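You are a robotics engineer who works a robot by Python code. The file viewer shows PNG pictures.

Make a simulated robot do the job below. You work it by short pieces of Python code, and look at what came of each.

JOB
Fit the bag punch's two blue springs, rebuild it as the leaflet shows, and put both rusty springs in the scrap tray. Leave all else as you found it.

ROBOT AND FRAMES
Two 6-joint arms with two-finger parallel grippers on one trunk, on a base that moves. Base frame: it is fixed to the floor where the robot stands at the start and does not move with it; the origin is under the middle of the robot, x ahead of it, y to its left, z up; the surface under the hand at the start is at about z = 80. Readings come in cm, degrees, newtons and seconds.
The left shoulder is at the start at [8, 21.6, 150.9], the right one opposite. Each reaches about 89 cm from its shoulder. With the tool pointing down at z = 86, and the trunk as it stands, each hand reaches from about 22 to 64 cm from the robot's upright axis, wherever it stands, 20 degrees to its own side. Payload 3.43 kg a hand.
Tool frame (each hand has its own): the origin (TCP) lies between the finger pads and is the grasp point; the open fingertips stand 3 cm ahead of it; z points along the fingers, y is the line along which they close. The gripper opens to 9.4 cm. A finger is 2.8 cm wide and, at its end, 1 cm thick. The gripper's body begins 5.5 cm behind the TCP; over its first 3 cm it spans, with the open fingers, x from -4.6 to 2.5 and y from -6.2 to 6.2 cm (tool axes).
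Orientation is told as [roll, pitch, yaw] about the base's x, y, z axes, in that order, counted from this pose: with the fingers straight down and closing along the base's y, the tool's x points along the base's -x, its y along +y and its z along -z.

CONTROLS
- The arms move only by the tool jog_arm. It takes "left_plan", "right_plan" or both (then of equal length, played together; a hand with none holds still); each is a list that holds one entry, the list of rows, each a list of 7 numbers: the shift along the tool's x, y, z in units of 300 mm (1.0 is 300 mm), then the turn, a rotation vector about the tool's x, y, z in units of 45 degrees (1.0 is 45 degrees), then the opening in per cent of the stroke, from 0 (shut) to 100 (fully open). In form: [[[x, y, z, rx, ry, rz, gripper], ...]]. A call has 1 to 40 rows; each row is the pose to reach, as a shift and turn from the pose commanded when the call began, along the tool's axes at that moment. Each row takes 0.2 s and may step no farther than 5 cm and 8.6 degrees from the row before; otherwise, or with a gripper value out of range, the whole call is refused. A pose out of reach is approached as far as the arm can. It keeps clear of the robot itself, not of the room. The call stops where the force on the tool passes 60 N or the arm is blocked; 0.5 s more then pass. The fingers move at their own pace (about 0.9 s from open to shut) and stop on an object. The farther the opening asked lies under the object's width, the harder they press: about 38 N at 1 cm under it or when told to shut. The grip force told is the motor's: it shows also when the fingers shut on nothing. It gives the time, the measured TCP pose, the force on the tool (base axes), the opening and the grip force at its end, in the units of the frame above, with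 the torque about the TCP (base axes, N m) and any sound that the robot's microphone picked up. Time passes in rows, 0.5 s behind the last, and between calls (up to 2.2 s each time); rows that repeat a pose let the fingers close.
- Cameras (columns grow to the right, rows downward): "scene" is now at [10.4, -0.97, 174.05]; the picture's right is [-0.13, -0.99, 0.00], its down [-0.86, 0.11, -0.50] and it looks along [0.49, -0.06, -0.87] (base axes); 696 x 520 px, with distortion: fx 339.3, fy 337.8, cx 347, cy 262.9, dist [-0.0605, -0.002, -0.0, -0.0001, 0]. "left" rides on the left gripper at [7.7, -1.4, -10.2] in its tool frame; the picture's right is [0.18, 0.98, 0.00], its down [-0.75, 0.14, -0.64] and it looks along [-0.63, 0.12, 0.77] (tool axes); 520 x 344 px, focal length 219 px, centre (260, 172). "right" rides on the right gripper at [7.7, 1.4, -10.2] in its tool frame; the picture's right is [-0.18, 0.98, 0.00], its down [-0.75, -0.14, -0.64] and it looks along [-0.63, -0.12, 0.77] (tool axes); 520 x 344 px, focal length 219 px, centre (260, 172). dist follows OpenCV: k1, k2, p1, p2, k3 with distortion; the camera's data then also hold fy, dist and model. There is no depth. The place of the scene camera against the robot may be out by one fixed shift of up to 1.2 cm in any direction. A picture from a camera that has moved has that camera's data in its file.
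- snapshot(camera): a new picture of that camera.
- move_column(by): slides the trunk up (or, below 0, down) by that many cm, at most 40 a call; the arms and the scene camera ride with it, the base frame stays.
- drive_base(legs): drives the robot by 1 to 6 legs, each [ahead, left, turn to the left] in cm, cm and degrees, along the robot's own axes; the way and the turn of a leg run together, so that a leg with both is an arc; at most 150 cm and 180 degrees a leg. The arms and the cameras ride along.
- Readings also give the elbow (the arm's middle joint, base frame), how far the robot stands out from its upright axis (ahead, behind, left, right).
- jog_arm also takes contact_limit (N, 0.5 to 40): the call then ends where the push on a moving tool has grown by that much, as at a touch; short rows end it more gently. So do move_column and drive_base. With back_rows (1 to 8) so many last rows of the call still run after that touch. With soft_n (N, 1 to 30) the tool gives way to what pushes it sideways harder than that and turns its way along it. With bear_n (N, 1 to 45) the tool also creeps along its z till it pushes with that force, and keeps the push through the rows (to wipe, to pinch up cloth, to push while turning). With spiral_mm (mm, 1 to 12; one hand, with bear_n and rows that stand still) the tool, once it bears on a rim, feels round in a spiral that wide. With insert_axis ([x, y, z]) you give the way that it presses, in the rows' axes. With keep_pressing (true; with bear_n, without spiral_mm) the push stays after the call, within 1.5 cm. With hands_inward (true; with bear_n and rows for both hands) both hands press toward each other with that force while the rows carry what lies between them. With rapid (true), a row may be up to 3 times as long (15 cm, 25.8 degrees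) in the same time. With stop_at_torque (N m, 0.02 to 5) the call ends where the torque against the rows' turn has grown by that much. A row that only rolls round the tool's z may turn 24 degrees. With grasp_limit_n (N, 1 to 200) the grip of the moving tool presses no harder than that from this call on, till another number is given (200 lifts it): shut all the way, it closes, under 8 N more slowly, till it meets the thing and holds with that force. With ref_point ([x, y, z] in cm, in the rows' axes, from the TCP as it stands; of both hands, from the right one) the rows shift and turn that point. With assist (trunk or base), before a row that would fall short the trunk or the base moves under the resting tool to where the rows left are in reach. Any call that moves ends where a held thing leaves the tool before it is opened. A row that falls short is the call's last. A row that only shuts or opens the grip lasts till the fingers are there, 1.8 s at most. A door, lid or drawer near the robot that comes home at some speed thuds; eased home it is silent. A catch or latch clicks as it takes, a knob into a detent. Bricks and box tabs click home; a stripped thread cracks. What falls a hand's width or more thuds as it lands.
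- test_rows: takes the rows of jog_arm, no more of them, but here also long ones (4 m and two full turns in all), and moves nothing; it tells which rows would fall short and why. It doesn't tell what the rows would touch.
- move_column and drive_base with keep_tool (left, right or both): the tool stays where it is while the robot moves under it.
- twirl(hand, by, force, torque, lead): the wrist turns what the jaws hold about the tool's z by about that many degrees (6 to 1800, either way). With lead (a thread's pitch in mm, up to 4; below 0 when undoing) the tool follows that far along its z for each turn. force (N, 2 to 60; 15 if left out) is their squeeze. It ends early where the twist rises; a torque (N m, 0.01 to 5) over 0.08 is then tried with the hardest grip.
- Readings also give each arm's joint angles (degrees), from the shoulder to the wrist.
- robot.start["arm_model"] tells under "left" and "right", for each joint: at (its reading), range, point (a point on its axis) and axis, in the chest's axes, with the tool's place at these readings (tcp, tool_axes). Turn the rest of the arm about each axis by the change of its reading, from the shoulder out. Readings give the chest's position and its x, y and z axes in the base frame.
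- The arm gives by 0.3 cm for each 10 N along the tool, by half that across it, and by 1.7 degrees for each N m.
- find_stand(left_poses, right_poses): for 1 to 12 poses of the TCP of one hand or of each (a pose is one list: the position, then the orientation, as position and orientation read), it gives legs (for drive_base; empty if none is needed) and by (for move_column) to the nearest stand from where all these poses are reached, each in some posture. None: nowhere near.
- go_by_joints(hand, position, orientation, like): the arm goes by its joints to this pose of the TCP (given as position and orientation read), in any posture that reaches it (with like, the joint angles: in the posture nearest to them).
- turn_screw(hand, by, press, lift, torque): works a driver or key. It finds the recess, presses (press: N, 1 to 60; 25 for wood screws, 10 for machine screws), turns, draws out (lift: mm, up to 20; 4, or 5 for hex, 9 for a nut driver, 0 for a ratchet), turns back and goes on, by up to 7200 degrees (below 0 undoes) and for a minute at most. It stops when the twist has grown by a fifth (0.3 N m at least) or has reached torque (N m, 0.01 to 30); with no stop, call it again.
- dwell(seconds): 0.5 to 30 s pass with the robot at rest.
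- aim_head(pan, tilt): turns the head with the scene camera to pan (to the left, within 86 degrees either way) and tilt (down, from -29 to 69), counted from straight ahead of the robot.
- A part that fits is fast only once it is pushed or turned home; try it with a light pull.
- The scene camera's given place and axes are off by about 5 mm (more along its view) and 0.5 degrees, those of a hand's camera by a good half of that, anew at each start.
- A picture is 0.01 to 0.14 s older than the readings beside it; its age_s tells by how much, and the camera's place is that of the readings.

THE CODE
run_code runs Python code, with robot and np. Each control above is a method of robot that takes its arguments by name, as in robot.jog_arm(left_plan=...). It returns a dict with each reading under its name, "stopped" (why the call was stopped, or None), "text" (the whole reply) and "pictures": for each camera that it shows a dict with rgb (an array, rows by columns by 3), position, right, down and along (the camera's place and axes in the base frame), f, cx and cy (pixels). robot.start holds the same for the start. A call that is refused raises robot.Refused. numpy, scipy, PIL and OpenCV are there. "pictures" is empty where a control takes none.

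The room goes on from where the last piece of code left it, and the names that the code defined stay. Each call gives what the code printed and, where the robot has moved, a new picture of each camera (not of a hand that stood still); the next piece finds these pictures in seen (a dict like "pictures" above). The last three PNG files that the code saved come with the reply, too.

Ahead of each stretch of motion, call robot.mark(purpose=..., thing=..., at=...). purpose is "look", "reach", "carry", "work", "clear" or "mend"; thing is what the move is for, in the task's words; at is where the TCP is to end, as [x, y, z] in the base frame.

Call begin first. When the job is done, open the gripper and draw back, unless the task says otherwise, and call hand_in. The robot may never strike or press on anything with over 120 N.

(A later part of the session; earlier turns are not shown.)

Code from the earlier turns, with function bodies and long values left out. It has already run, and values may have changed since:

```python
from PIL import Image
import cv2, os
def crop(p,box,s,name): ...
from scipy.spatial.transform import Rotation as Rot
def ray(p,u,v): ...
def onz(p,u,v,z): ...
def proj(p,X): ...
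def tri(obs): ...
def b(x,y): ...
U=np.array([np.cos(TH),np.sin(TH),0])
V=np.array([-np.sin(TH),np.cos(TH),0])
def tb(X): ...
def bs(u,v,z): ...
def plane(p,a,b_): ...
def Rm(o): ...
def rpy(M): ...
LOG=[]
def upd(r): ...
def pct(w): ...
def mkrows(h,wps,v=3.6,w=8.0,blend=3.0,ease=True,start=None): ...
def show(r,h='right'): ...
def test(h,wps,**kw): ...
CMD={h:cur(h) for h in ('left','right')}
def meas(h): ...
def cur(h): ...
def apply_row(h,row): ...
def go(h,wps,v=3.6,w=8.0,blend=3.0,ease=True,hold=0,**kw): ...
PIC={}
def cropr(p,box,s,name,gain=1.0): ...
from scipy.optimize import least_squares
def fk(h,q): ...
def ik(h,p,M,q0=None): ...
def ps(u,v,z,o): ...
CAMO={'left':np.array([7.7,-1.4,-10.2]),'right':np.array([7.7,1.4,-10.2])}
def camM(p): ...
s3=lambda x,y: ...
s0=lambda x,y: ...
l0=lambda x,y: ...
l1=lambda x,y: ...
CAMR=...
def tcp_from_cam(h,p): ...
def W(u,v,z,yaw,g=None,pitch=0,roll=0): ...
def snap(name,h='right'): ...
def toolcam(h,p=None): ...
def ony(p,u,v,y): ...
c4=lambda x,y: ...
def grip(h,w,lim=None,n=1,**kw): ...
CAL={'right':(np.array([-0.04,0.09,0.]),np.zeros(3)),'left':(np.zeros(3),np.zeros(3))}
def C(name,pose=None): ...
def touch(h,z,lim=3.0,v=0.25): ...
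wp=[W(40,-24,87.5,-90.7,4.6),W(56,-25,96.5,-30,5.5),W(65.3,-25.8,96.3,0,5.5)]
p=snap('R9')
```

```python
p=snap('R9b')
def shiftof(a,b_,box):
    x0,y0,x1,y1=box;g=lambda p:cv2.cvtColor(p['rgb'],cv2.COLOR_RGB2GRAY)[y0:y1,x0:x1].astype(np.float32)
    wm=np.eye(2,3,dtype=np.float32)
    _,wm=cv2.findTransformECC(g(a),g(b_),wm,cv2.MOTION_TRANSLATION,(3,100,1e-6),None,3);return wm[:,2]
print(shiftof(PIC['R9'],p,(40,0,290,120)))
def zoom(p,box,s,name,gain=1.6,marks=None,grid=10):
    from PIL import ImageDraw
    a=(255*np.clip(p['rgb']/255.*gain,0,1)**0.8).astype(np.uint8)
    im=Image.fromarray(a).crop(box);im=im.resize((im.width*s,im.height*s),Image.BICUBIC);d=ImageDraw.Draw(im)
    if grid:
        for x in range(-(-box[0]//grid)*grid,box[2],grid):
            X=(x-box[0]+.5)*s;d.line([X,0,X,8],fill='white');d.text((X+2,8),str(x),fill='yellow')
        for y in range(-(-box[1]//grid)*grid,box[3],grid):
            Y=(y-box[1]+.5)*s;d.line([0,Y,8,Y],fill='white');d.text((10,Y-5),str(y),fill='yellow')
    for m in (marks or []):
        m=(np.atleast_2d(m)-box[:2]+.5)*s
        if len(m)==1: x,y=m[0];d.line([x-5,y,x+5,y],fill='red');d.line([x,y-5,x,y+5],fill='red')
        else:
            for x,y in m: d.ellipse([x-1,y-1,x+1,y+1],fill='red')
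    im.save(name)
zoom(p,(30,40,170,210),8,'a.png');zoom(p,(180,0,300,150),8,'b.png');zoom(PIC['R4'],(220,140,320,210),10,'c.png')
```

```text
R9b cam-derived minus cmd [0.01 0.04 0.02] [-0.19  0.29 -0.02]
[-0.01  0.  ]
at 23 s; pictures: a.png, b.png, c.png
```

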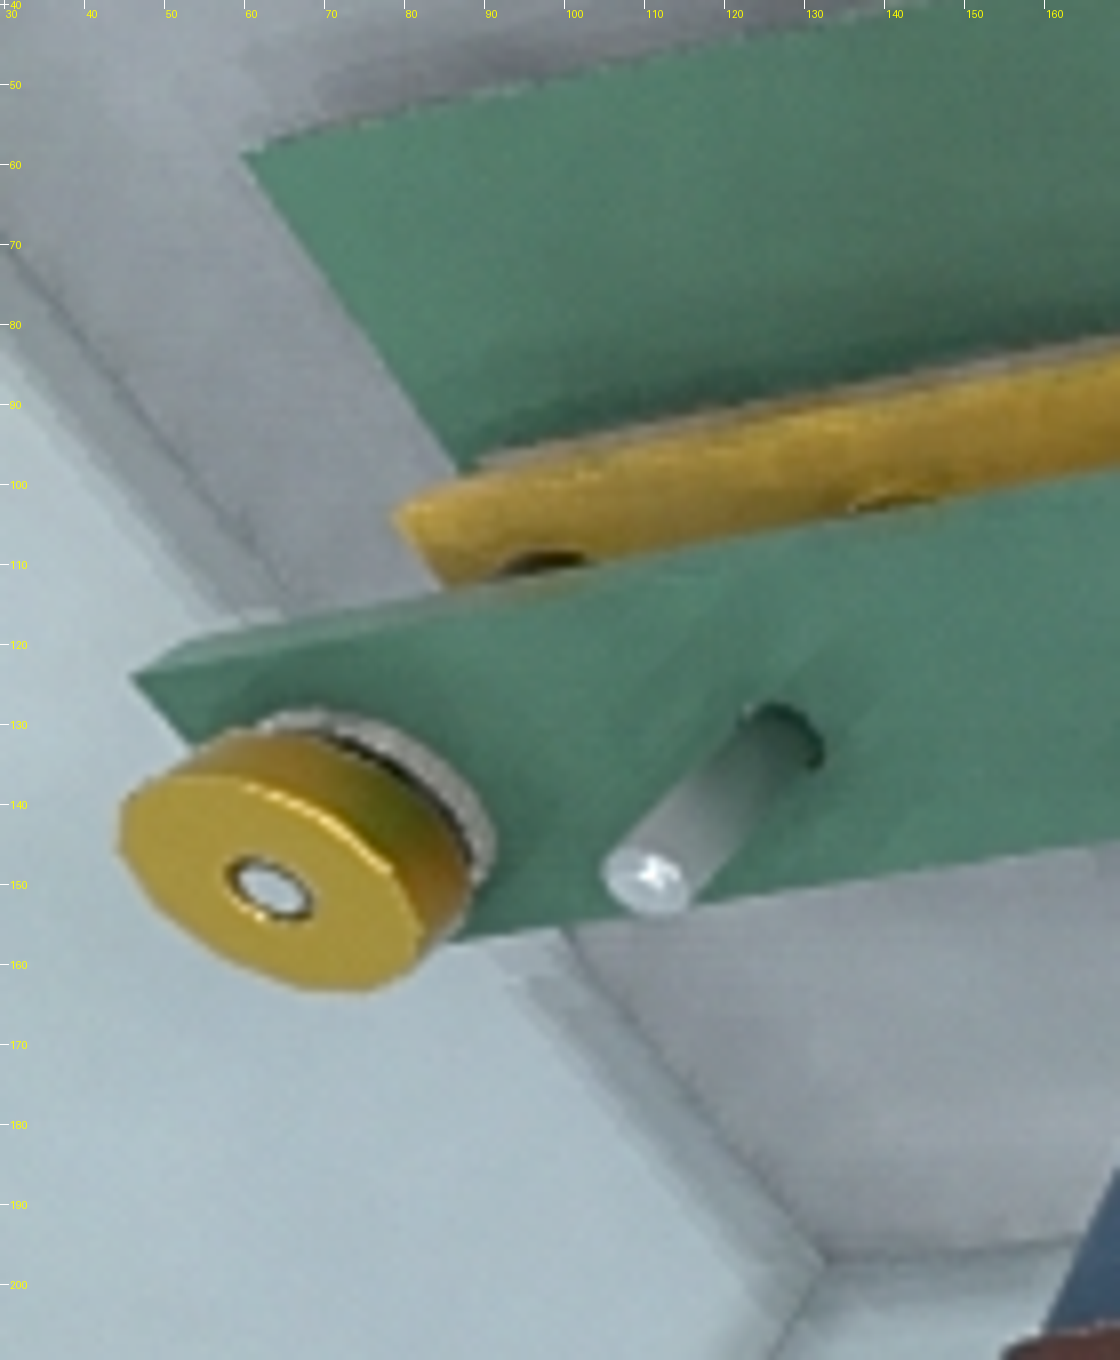

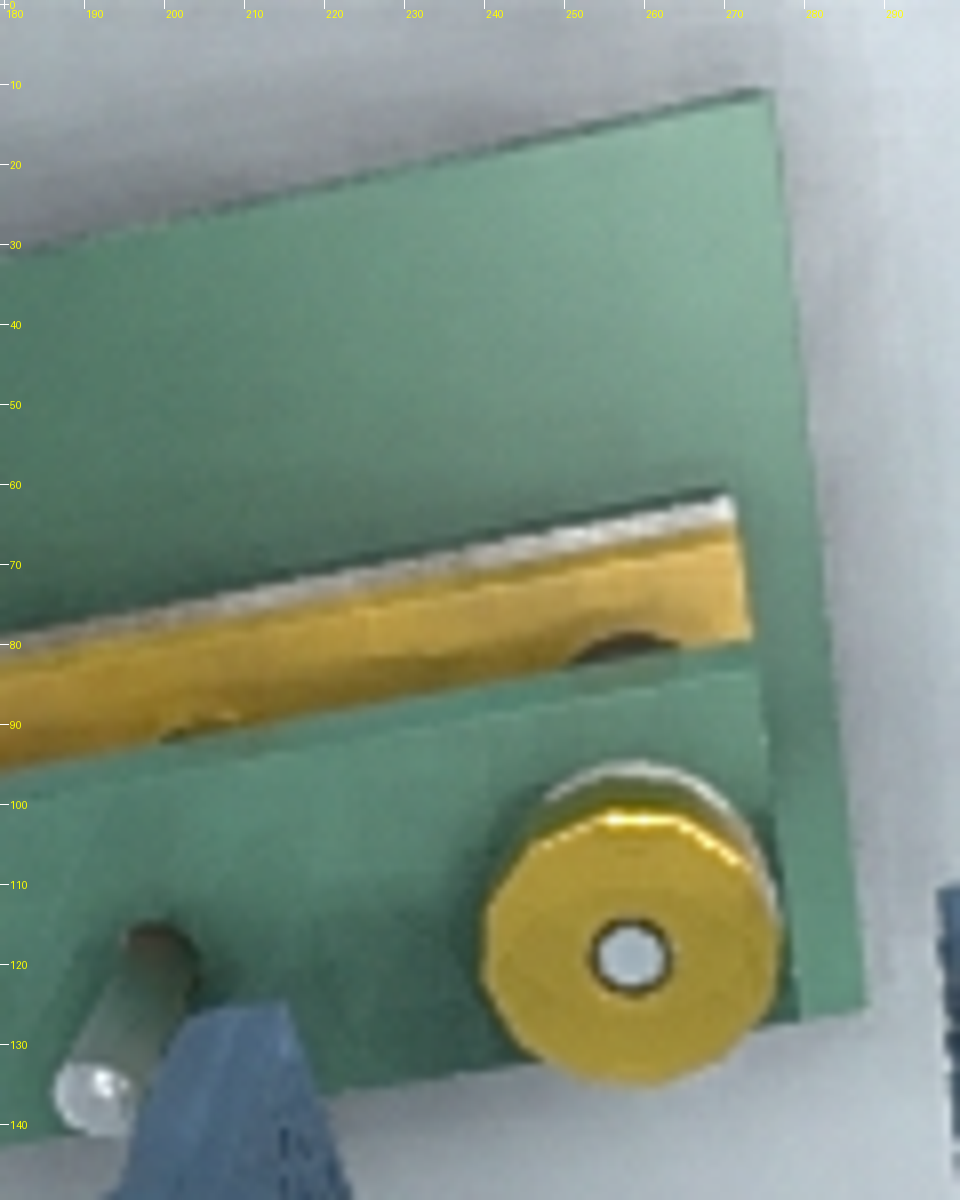

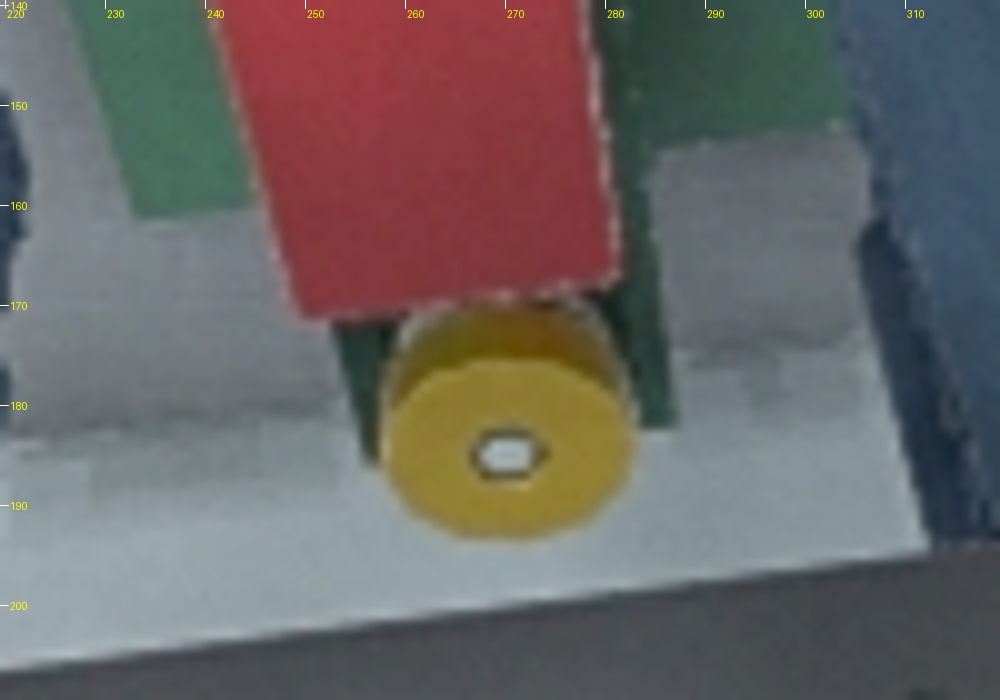

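```python
def fused(p):
    h=p['hand'];t0,M0=p['cmd'];t1,M1=p['meas'];t2,M2=tcp_from_cam(h,p)
    t=0.5*t0+0.25*t1+0.25*t2
    rv=0.4*Rot.from_matrix(M1@M0.T).as_rotvec()+0.4*Rot.from_matrix(M2@M0.T).as_rotvec()
    return t,Rot.from_rotvec(rv).as_matrix()@M0
for k in('R3','R2'):
    PIC[k]=dict(PIC[k]);PIC[k]['hand']='right'
PIC['R3']['cmd']=(np.array([55.25,-24.67,95.08]),Rm([-0.08,0.03,14.35]));PIC['R3']['meas']=(np.array([55.33,-24.61,95.15]),Rm([-0.1,0,14.3]))
PIC['R2']['cmd']=(np.array([55.25,-24.67,103.1]),Rm([-0.08,0.03,14.35]));PIC['R2']['meas']=(np.array([55.47,-24.67,102.97]),Rm([0,0.1,14.3]))
OBS=[]  # (view, point, u, v, sigma)
def add(view,name,x,y,box,s,sg=0.4): OBS.append((view,name,box[0]+x/s-.5,box[1]+y/s-.5,sg))
A_=(30,40);B_=(180,0);C_=(220,140)
add('R9','studR',270,888,A_,8);add('R9','baseFR',241,156,A_,8);add('R9','topFR',130,677,A_,8);add('R9','corner',828,1258,A_,8,1);add('R9','pinR',648,880,A_,8);add('R9','brassFR',393,516,A_,8,.7)
add('R9','studL',631,957,B_,8);add('R9','baseFL',773,98,B_,8);add('R9','baseBL',865,1010,B_,8);add('R9','pinL',97,1099,B_,8);add('R9','topFL',757,670,B_,8,.7)
add('R4','studR',508,454,C_,10);add('R4','baseFR',135,219,C_,10);add('R4','topFR',368,466,C_,10,.7);add('R4','corner',1212,818,(130,0),5,1)
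add('R5','baseFR',517,897,(130,0),5);add('R5','corner',1300,893,(130,0),5,1);add('R7','corner',1253,828,(130,0),5,1)
add('R3','baseFR',697,778,(140,90),9);add('R2','baseFR',268,335,(180,90),6);add('R2','topFR',312,612,(180,90),6,.7)
FOBS={'right':[(*c4(408,632),1,-3.0),(*c4(465,790),-1,-3.0),(*c4(862,553),1,3.0),(140+436/9-.5,90+362/9-.5,1,-4.71),(140+558/9-.5,90+635/9-.5,-1,-4.71),(300+254/9-.5,90+140/9-.5,1,4.71),(300+250/9-.5,90+465/9-.5,-1,4.71)],'left':[]}
PT={}
def C(name,pose=None):
    p=PIC[name] if isinstance(name,str) else name;h=p['hand'];t,M=(p.get('adj') or fused(p)) if pose is None else pose
    d,rv=CAL[h];Q=M@Rot.from_rotvec(rv,degrees=True).as_matrix()@CAMR[h]
    return dict(rgb=p['rgb'],position=t+M@(CAMO[h]+d),right=Q[:,0],down=Q[:,1],along=Q[:,2],f=218.8,cx=260.,cy=172.)
def TCAM(h,img=None): return C(dict(hand=h,rgb=img),(np.zeros(3),np.eye(3)))
def bundle(h='right',verbose=True,fixed=()):
    obs=[o for o in OBS if PIC[o[0]]['hand']==h]
    cnt={}
    for o in obs: cnt.setdefault(o[1],set()).add(o[0])
    names=[n for n in cnt if len(cnt[n])>1 and n not in fixed];obs=[o for o in obs if o[1] in names or o[1] in fixed];views=sorted({o[0] for o in obs})
    base={v:fused(PIC[v]) for v in views}
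    X0=[tri([(C(o[0]),o[2],o[3]) for o in obs if o[1]==n])[0] for n in names]
    x0=np.r_[np.zeros(8),np.zeros(6*len(views)),np.ravel(X0)]
    def unpack(x):
        CAL[h]=(x[:3].copy(),x[3:6].copy())
        poses={v:(base[v][0]+x[8+6*i:11+6*i],Rot.from_rotvec(x[11+6*i:14+6*i],degrees=True).as_matrix()@base[v][1]) for i,v in enumerate(views)}
        pts=dict(zip(names,x[8+6*len(views):].reshape(-1,3)));pts.update({n:PT[n] for n in fixed});return poses,pts
    def f(x):
        poses,pts=unpack(x);cams={v:C(v,poses[v]) for v in views}
        e=[(proj(cams[o[0]],pts[o[1]])[0]-o[2:4])/o[4] for o in obs];tc=TCAM(h)
        e+=[(proj(tc,[sx*(1.35+x[6]),y,3+x[7]])[0]-[u,v])/0.5 for u,v,sx,y in FOBS[h]]
        return np.r_[np.ravel(e),x[:3]/0.2,x[3:6]/0.3,x[6]/0.1,x[7]/0.05,x[8:8+6*len(views)]/np.tile([.05,.05,.05,.08,.08,.08],len(views))]
    s=least_squares(f,x0);poses,pts=unpack(s.x)
    for v in views: PIC[v]['adj']=poses[v]
    PT.update(pts);sd=np.sqrt(np.diag(np.linalg.inv(s.jac.T@s.jac)))
    print('cal',s.x[:8].round(3).tolist(),'sd',sd[:8].round(2).tolist(),'chi2',round(2*s.cost,1),'n',2*len(obs)+2*len(FOBS[h])-3*len(names))
    if verbose:
        for i,n in enumerate(names): print(' ',n,tb(pts[n]),sd[8+6*len(views)+3*i:][:3])
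    r=s.fun[:2*len(obs)].reshape(-1,2)
    for o,e in zip(obs,r):
        if np.abs(e).max()>2: print('  big',o[:2],e*o[4])
bundle()
for n,z in [('studL',tb(PT['studR'])[2]),('baseFL',PT['baseFR'][2]),('baseBL',PT['baseFR'][2]),('topFL',PT['topFR'][2]),('pinL',91.5),('pinR',91.5)]:
    o=[o for o in OBS if o[1]==n][0];print(n,tb(onz(C('R9'),o[2],o[3],z)))
```

```text
cal [0.001, 0.132, -0.119, 0.009, 0.032, 0.075, -0.012, 0.008] sd [0.05, 0.05, 0.06, 0.15, 0.17, 0.14, 0.02, 0.05] chi2 17.1 n 30
  studR [ 65.1  -43.47  90.57] [0.08 0.13 0.15]
  baseFR [ 59.12 -46.06  81.4 ] [0.06 0.07 0.12]
  topFR [ 63.15 -45.04  88.76] [0.08 0.11 0.14]
  corner [ 81.81 -52.6   78.96] [0.62 0.58 0.77]
studL [ 65.33 -25.9   90.57]
baseFL [ 59.4  -23.15  81.4 ]
baseBL [ 71.32 -23.35  81.4 ]
topFL [ 63.41 -24.27  88.76]
pinL [ 65.41 -31.31  91.5 ]
pinR [ 65.3  -38.41  91.5 ]
at 23 s; pictures: none, as the robot has not moved
```

```python
def circ(u,v,z,r,n=36):
    a=np.linspace(0,2*np.pi,n,endpoint=False);return bs(u,v,z)+r*np.c_[np.cos(a),np.sin(a),0*a]
c=C('R9')
def mk(u,v): return [proj(c,circ(u,v,90.62,1.42,24)),proj(c,circ(u,v,89.5,1.42,24)),proj(c,circ(u,v,88.85,1.3,24))]
zoom(PIC['R9b'],(35,110,105,175),16,'a.png',marks=mk(65.1,-43.47))
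zoom(PIC['R9b'],(225,80,295,145),16,'b.png',marks=mk(65.33,-25.9))
```

```text
at 23 s; pictures: a.png, b.png
```

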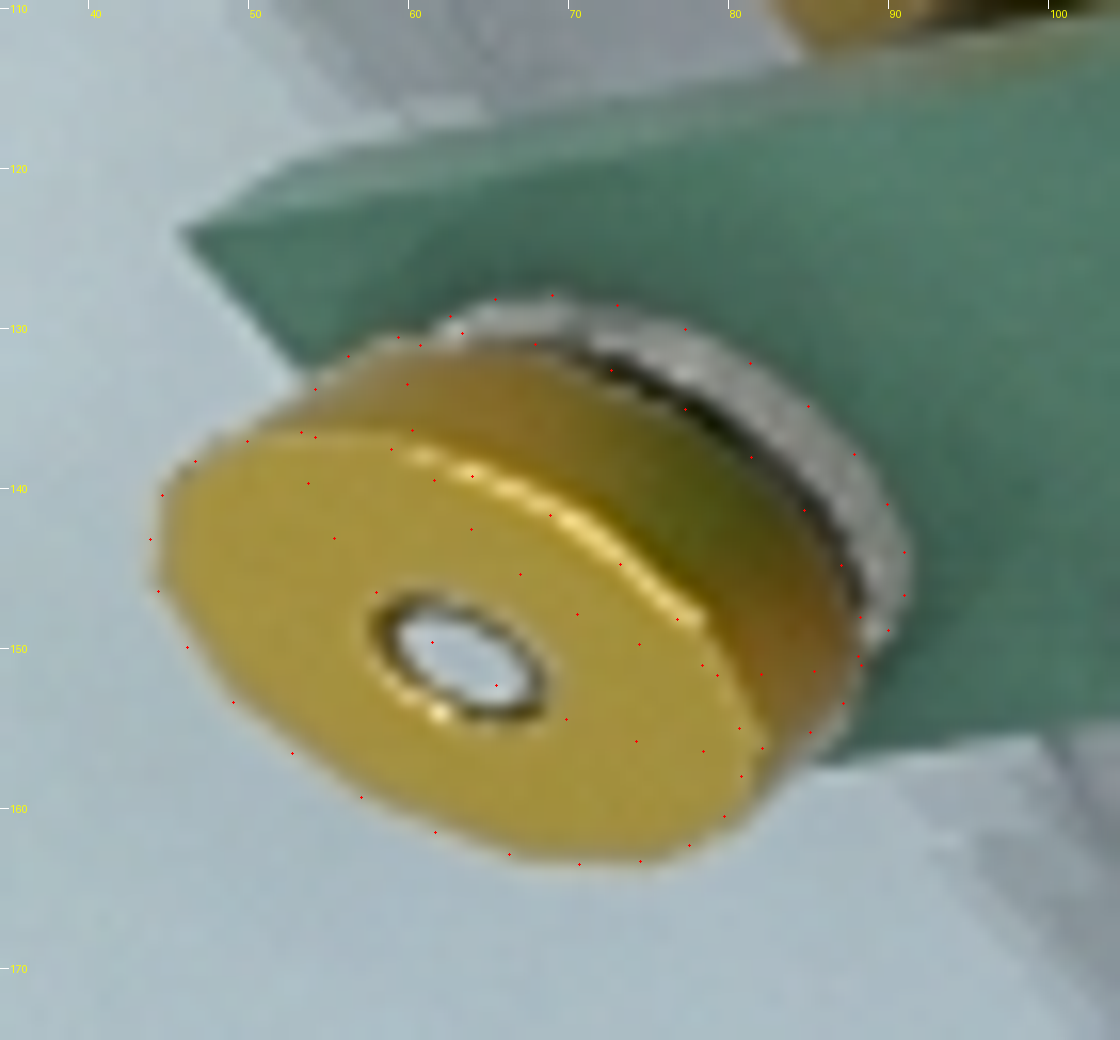

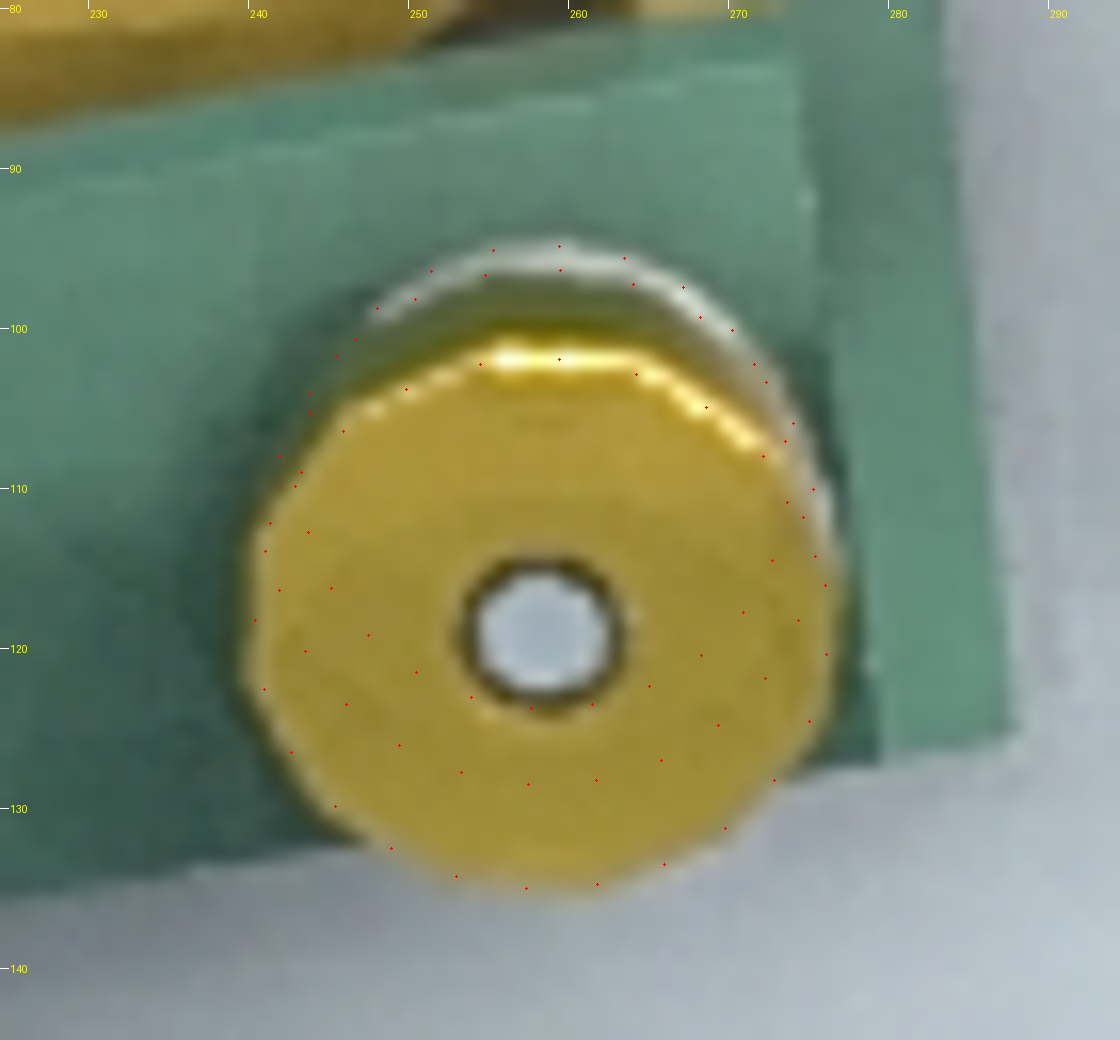

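```python
cs=[(255,101.8),(264.5,102.0),(272.5,107.8),(246,105.5),(240.5,113),(239.8,122.5)]
ang=[]
for q in cs:
    X=tb(onz(c,*q,90.62))[:2]-[65.33,-25.9];ang.append(np.degrees(np.arctan2(X[1],X[0])));print(np.linalg.norm(X).round(2),round(ang[-1],1),round(ang[-1]%30,1))
m=np.degrees(np.angle(np.mean(np.exp(1j*np.radians(np.array(ang)*12)))))/12
yaw=(m+15+15)%30-15;print('flat at',yaw)
NL=[65.33,-25.9];NR=[65.1,-43.47]
r=go('right',[W(*NL,94.5,yaw,4.4),W(*NL,92.55,yaw,4.0)],v=2.0,blend=1,hold=1)
p=snap('R10');zoom(p,(190,70,330,190),8,'a.png')
```

```text
1.45 179.1 29.1
1.49 151.0 1.0
1.45 120.7 0.7
1.47 -151.4 28.6
1.49 -121.7 28.3
1.52 -90.2 29.8
flat at 14.574619006030645
stopped: None | t 24.0 | pos [69.87, -9.11, 92.46] tb [ 65.45 -26.09  92.46] ori [0.4, 0.3, 29.0] F [0.5, -0.6, -0.9] T [-0.01, 0.02, 0.0] w 3.96 ff 0.1 j [-10.8, 24.8, 0.0, 74.5, 0.3, -99.4, -3.9] chest [11.29, -11.51, 142.76]
   > right joints allow a turn about the tool's z of: [170.0, -160.0]
   meas-cmd [ 0.17 -0.15 -0.09] [0.2  0.46 0.12]
R10 cam-derived minus cmd [ 0.04 -0.12 -0.18] [0.14 0.33 0.16]
at 24 s; pictures: scene, right, a.png
```

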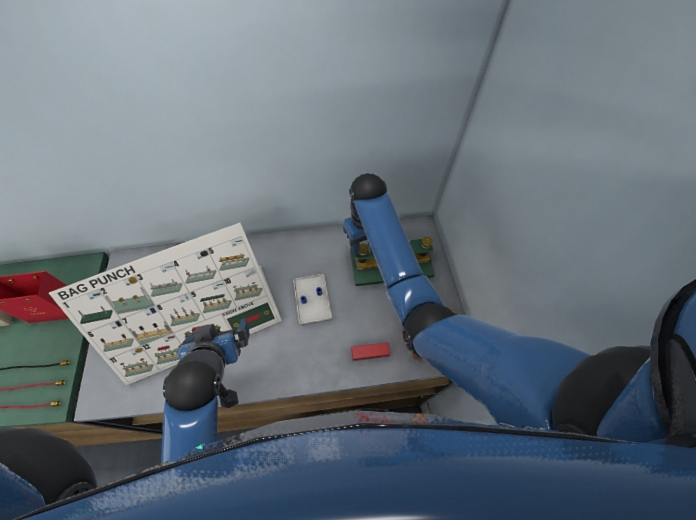

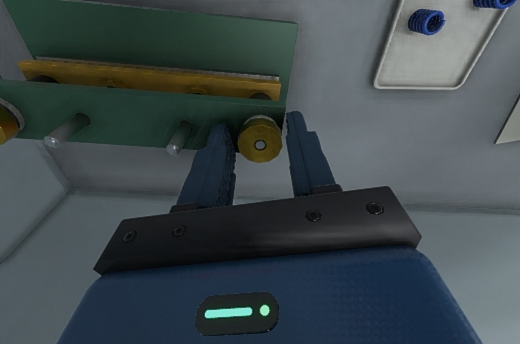

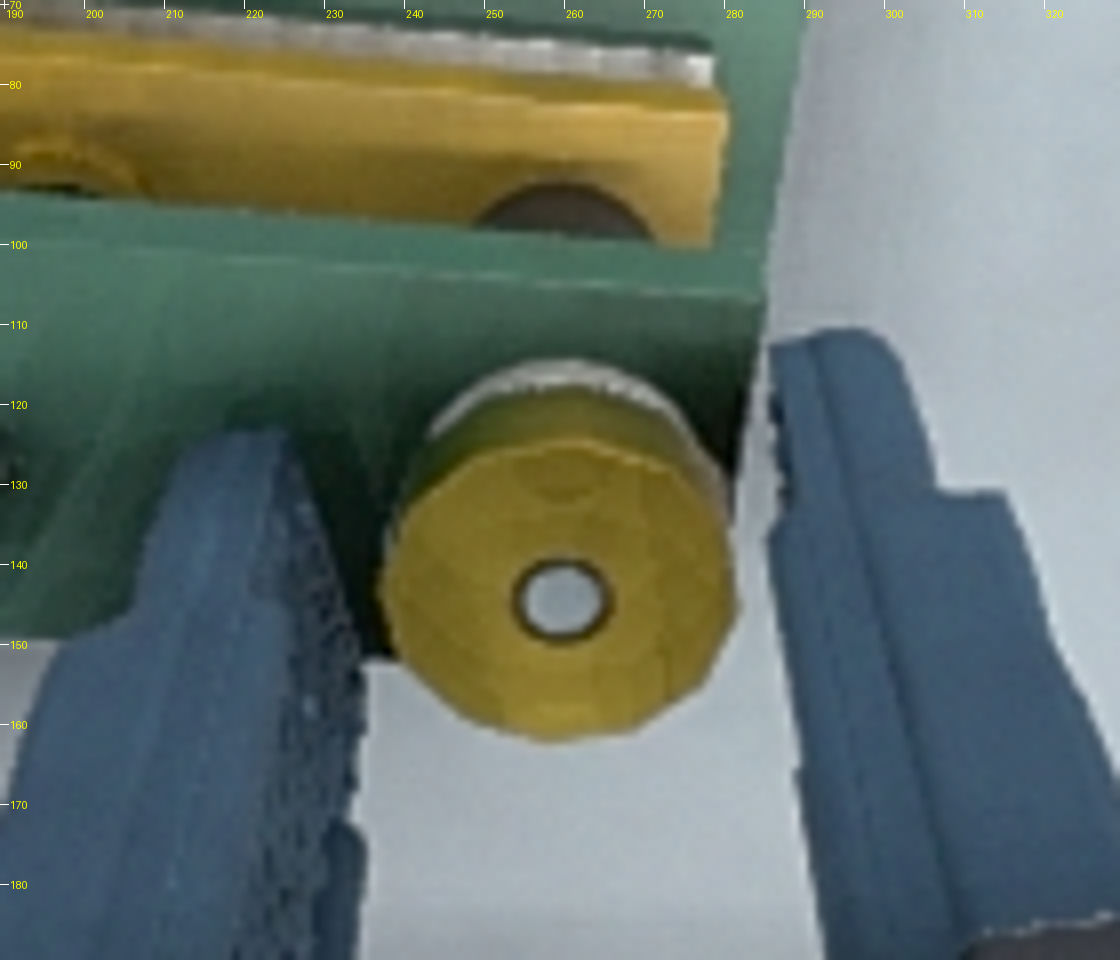

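```python
add('R10','studL',562,601,(190,70),8);add('R10','topFL',763,298,(190,70),8,.6)
FOBS['right']+=[(190+285/8-.5,70+430/8-.5,1,-1.98),(190+768/8-.5,70+347/8-.5,1,1.98)]
zoom(PIC['R10'],(30,10,310,170),5,'a.png')
bundle()
t,M=PIC['R10']['adj'];print('stud in tool',M.T@(PT['studL']-t),'pose adj-cmd',t-CMD['right'][0])
print(onz(TCAM('right'),190+562/8-.5,70+601/8-.5,1.9))
```

```text
cal [-0.005, 0.139, -0.097, 0.018, 0.011, 0.095, -0.013, 0.006] sd [0.05, 0.05, 0.06, 0.15, 0.17, 0.14, 0.01, 0.05] chi2 22.0 n 36
  studR [ 65.1  -43.46  90.58] [0.08 0.13 0.15]
  baseFR [ 59.13 -46.06  81.4 ] [0.06 0.06 0.12]
  topFR [ 63.15 -45.04  88.76] [0.07 0.11 0.14]
  corner [ 81.77 -52.56  79.01] [0.62 0.58 0.76]
  studL [ 65.29 -25.9   90.7 ] [0.21 0.06 0.38]
  topFL [ 63.52 -24.29  88.51] [0.19 0.11 0.55]
stud in tool [0.03 0.07 1.78] pose adj-cmd [ 0.03 -0.06 -0.07]
[-0.05  0.06  1.9 ]
at 24 s; pictures: a.png
```

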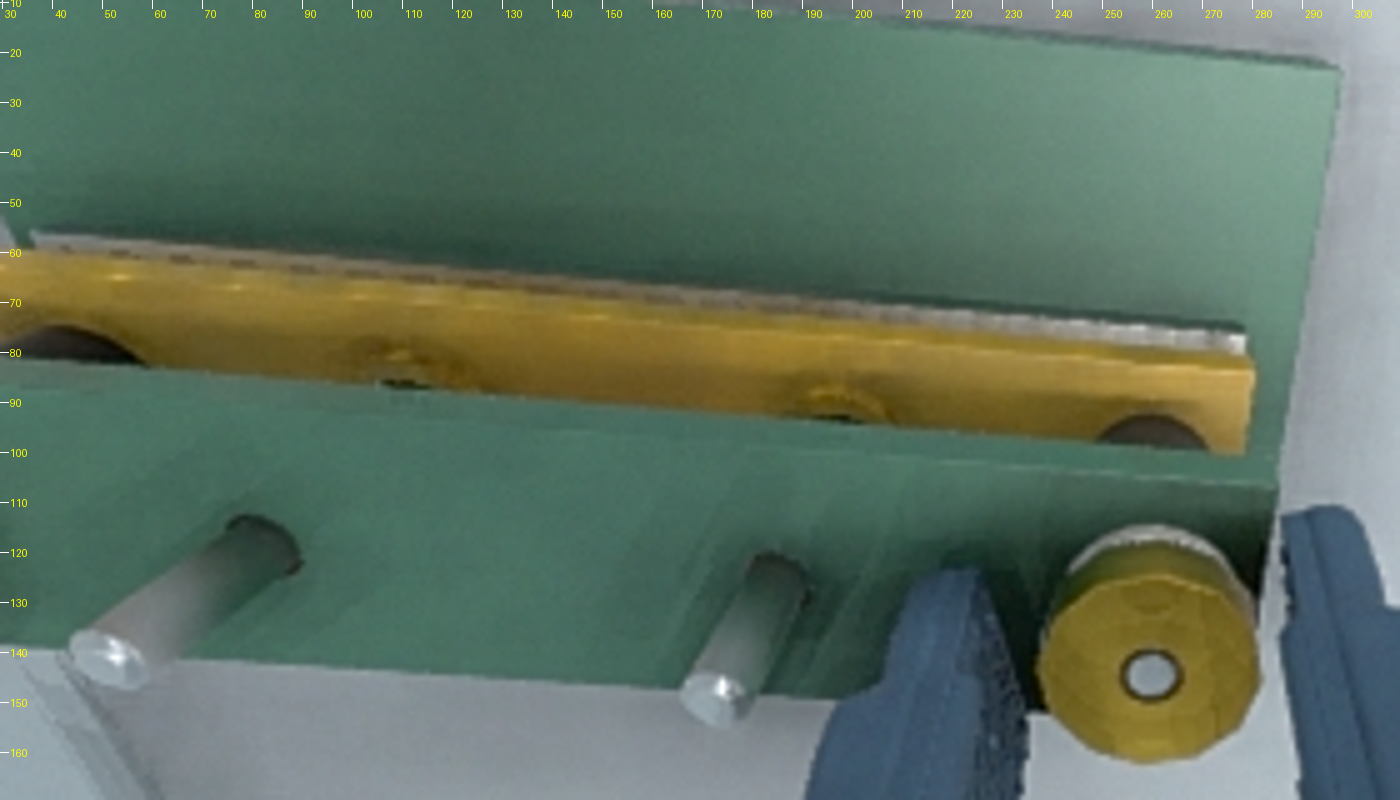

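```python
add('R10','pinR',110,657,(30,10),5);add('R10','pinL',716,698,(30,10),5);add('R10','baseFL',1338,70,(30,10),5)
robot.mark(purpose='work',thing='left thumb nut',at=list(bs(*NL,92.7)))
r=upd(robot.twirl(hand='right',by=-360,force=15,torque=0.4,lead=-1.0));LOG.append(r);show(r);print([k for k in r if k not in robot.start])
print('meas-cmd',meas('right')[0]-CMD['right'][0],Rot.from_matrix(meas('right')[1]@CMD['right'][1].T).as_rotvec(degrees=True))
p=snap('R11');zoom(p,(190,70,330,190),8,'a.png')
```

```text
stopped: None | t 60.9 | pos [69.7, -8.99, 92.67] tb [ 65.32 -25.93  92.67] ori [0.0, 0.2, 29.5] F [-0.2, -0.1, 0.6] T [-0.02, 0.0, -0.01] w 4.41 ff 0.0 j [-11.0, 24.7, 0.0, 74.9, 0.1, -99.7, -4.1] chest [11.28, -11.52, 142.76]
   > fingers rolled: -360.0
   > strokes: 4
['left_mean force', 'right_mean force', 'fingers rolled', 'strokes']
meas-cmd [-0.   -0.03  0.12] [-0.1   0.17  0.63]
R11 cam-derived minus cmd [-0.13 -0.11  0.01] [-0.01  0.29  0.44]
at 61 s; pictures: scene, right, a.png
```

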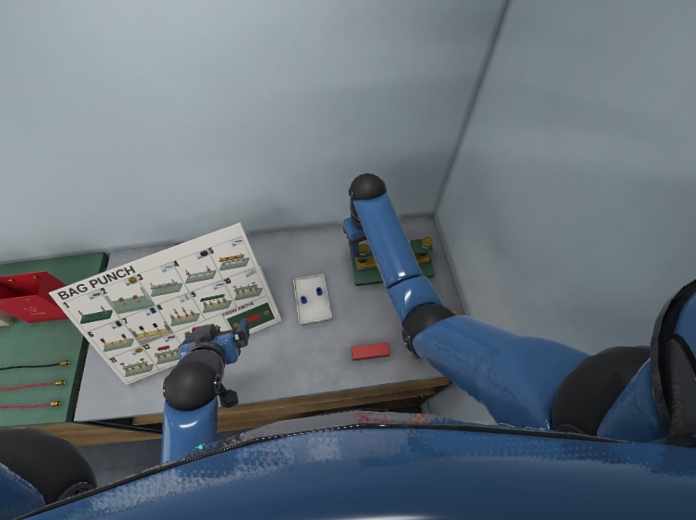

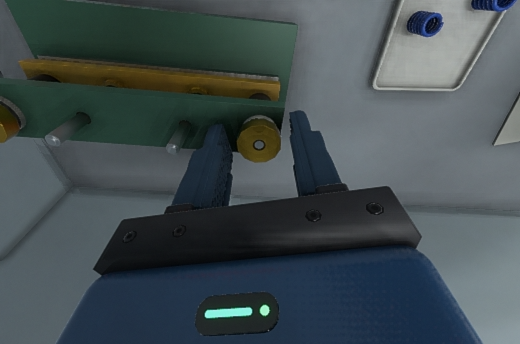

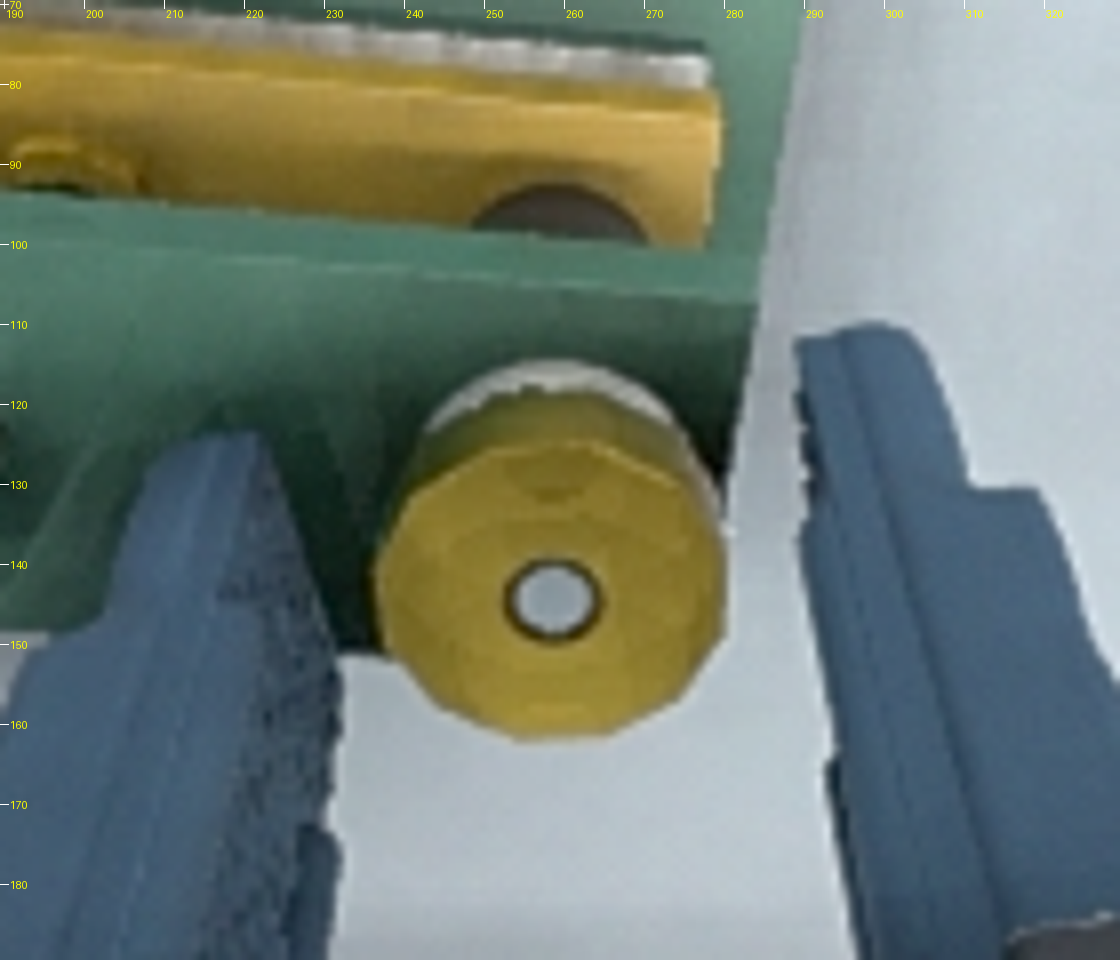

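```python
import time
print(LOG[-1]['text'])
for n,box in [('nut top',(238,126,280,160)),('stud',(252,138,266,151)),('plate',(160,60,285,110)),('pins',(30,100,200,160))]:
    print(n,shiftof(PIC['R10'],PIC['R11'],box))
zoom(PIC['R10'],(230,105,290,170),14,'a.png');zoom(PIC['R11'],(230,105,290,170),14,'b.png')
```

```text
time_s: 60.9
left_position: [39.11, 18.36, 99.95]
left_orientation: [0.2, -40.1, 21.9]
left_ft_force: [-0.7, -0.1, 0.1]
left_mean force: [0.03, 0.12, 0.18]
left_torque: [-0.03, 0.01, 0.01]
left_grip_width: 9.37
left_finger_force: 0.1
left_joint angles: [-5.0, -35.7, 0.0, 140.3, -9.1, -65.5, 13.5]
left_elbow: [-4.32, 8.47, 111.3]
right_position: [69.7, -8.99, 92.67]
right_orientation: [0.0, 0.2, 29.5]
right_ft_force: [-0.2, -0.1, 0.6]
right_mean force: [-0.06, 0.07, 0.1]
right_torque: [-0.02, 0.0, -0.01]
right_grip_width: 4.41
right_finger_force: 0.0
right_joint angles: [-11.0, 24.7, 0.0, 74.9, 0.1, -99.7, -4.1]
right_elbow: [40.6, -22.66, 111.19]
trunk travel left (down, up): [-76.0, 8.0]
robot x, y, heading: [11.1, -11.48, 14.3]
stands out: [62.3, 40.4, 34.9, 37.4]
chest position: [11.28, -11.52, 142.76]
chest axes: [[0.9693, 0.246, -0.0002], [-0.246, 0.9693, 0.0], [0.0002, 0.0001, 1.0]]
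head pan, tilt: [-7.5, 60.1]
fingers rolled: -360.0
strokes: 4
nut top [-1.13 -0.04]
stud [-1.01 -0.19]
plate [-0.67  0.1 ]
pins [ 0.11 -1.21]
at 61 s; pictures: a.png, b.png
```

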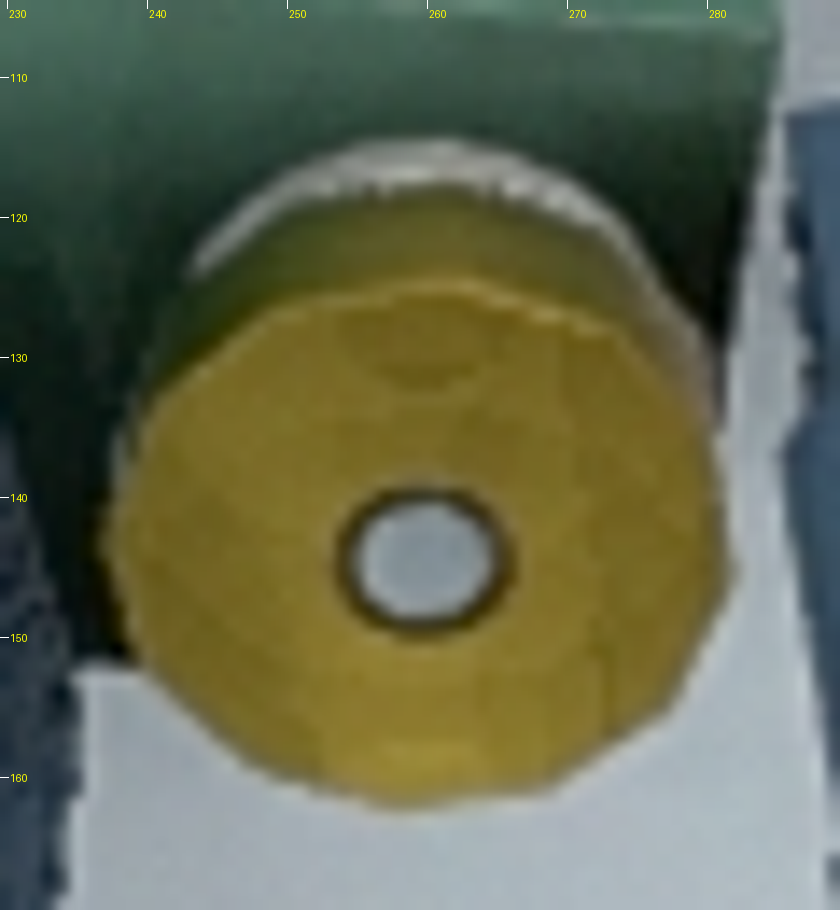

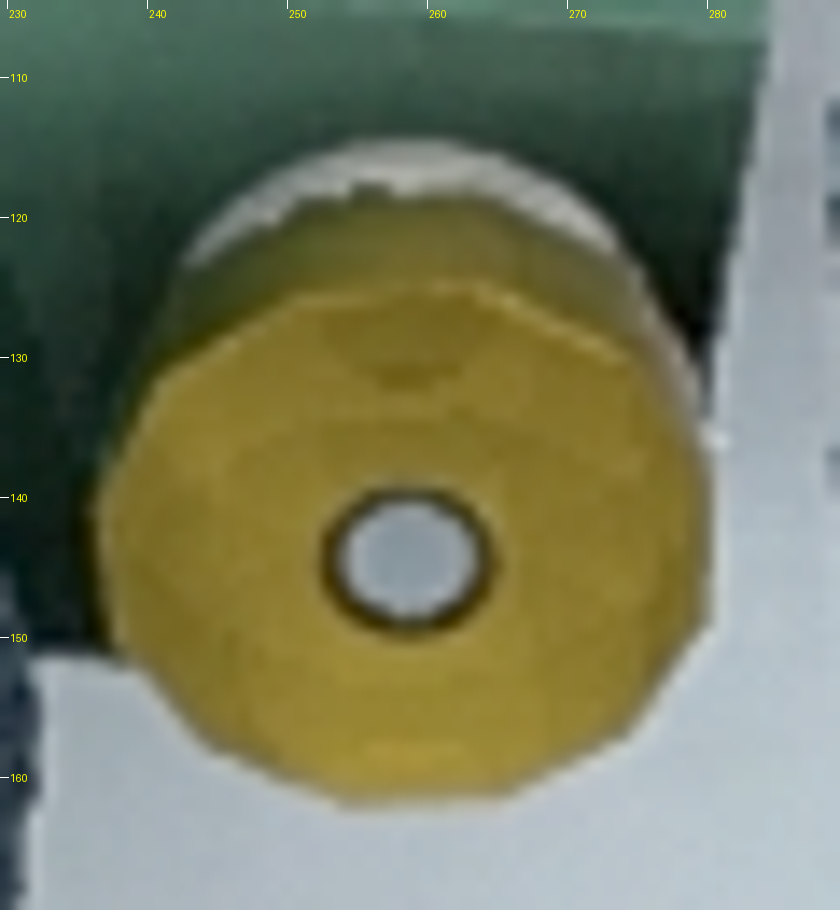

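```python
t0=time.time()
r=upd(robot.twirl(hand='right',by=-1800,force=15,torque=0.4,lead=-1.0));LOG.append(r);show(r);print(time.time()-t0)
print('meas-cmd',meas('right')[0]-CMD['right'][0],Rot.from_matrix(meas('right')[1]@CMD['right'][1].T).as_rotvec(degrees=True))
p=snap('R12');zoom(p,(190,70,330,190),8,'a.png')
```

```text
stopped: the twist at the wrist rose to the torque asked for | t 91.1 | pos [69.68, -9.0, 92.7] tb [ 65.3  -25.93  92.7 ] ori [0.1, 0.1, 45.5] F [-0.3, 0.7, 0.1] T [0.02, 0.02, 0.01] w 4.51 ff 0.0 j [-11.0, 24.6, 0.0, 75.0, 0.1, -99.8, -20.1] chest [11.28, -11.52, 142.76]
   > fingers rolled: -194.0
   > strokes: 4
   > stopped: the twist at the wrist rose to the torque asked for
61.45887851715088
meas-cmd [-0.02 -0.04  0.15] [ 0.02  0.14 16.63]
R12 cam-derived minus cmd [-0.04 -0.04 -0.  ] [-0.02  0.16 16.47]
at 91 s; pictures: scene, right, a.png
```

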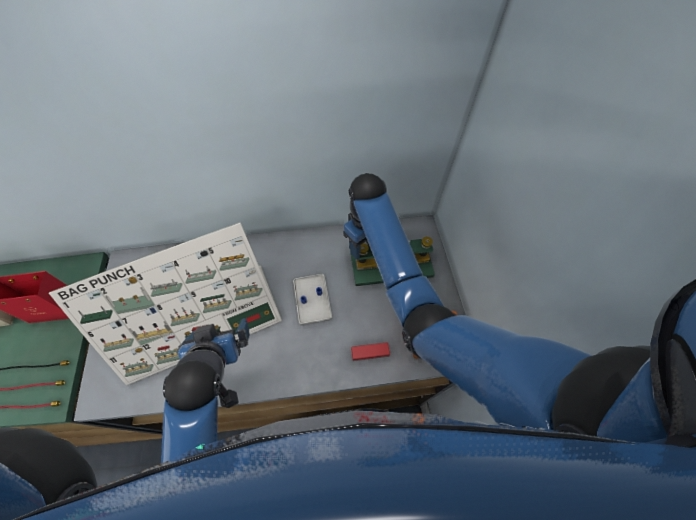

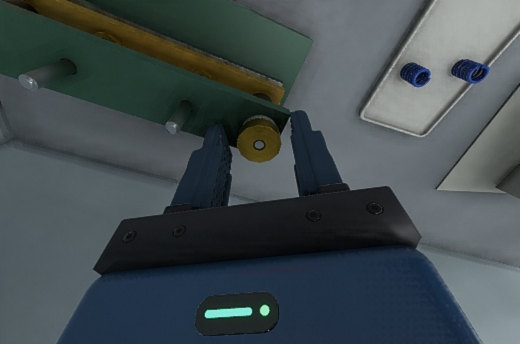

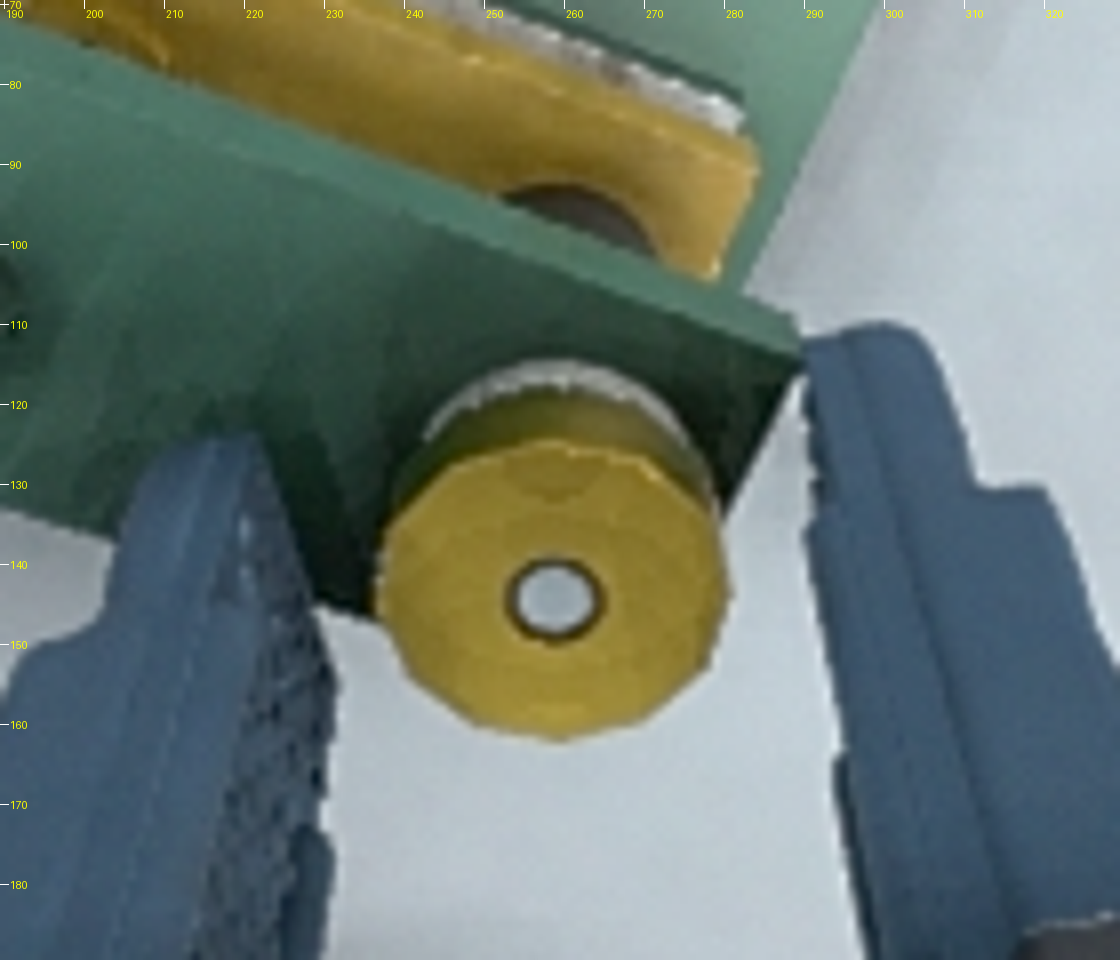

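```python
for k in ('R11','R12'):
    p=PIC[k];t1,M1=p['meas'];t2,M2=tcp_from_cam('right',p);p['cmd']=((t1+t2)/2,Rot.from_matrix([M1,M2]).mean().as_matrix())
def ortho(name,cen,z,half,n=600):
    c=C(name);g=np.linspace(half,-half,n);uu,vv=np.meshgrid(cen[0]+g,cen[1]+g,indexing='ij')
    X=uu[...,None]*U+vv[...,None]*V+[0,0,z];q=proj(c,X.reshape(-1,3)).reshape(n,n,2).astype(np.float32)
    a=cv2.remap(c['rgb'],q[...,0],q[...,1],cv2.INTER_CUBIC);return (255*np.clip(a/255.*1.6,0,1)**0.8).astype(np.uint8)
Image.fromarray(np.hstack([ortho(k,NL,90.65,2.2,450) for k in('R10','R11','R12')])).save('a.png')
zoom(PIC['R12'],(0,0,330,170),4,'b.png',marks=[proj(C('R12'),PT[k]) for k in('studL','topFL','baseFL','pinL','pinR') if k in PT])
bundle()
zoom(PIC['R12'],(0,0,330,170),4,'b.png',marks=[proj(C('R12'),PT[k]) for k in('studL','topFL','baseFL','pinL','pinR') if k in PT])
```

```text
cal [-0.007, 0.139, -0.102, 0.015, 0.027, 0.094, -0.012, 0.007] sd [0.05, 0.05, 0.06, 0.15, 0.16, 0.14, 0.01, 0.05] chi2 22.2 n 39
  studR [ 65.11 -43.45  90.57] [0.08 0.13 0.15]
  baseFR [ 59.13 -46.06  81.39] [0.05 0.06 0.12]
  topFR [ 63.16 -45.04  88.75] [0.07 0.11 0.14]
  corner [ 81.78 -52.56  78.99] [0.62 0.58 0.76]
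  pinR [ 65.21 -38.21  91.7 ] [0.31 0.32 0.39]
  studL [ 65.34 -25.9   90.61] [0.18 0.05 0.32]
  baseFL [ 59.49 -23.11  80.55] [0.06 0.09 0.68]
  pinL [ 65.31 -31.2   91.72] [0.23 0.1  0.34]
  topFL [ 63.57 -24.28  88.39] [0.18 0.1  0.5 ]
at 91 s; pictures: a.png, b.png
```

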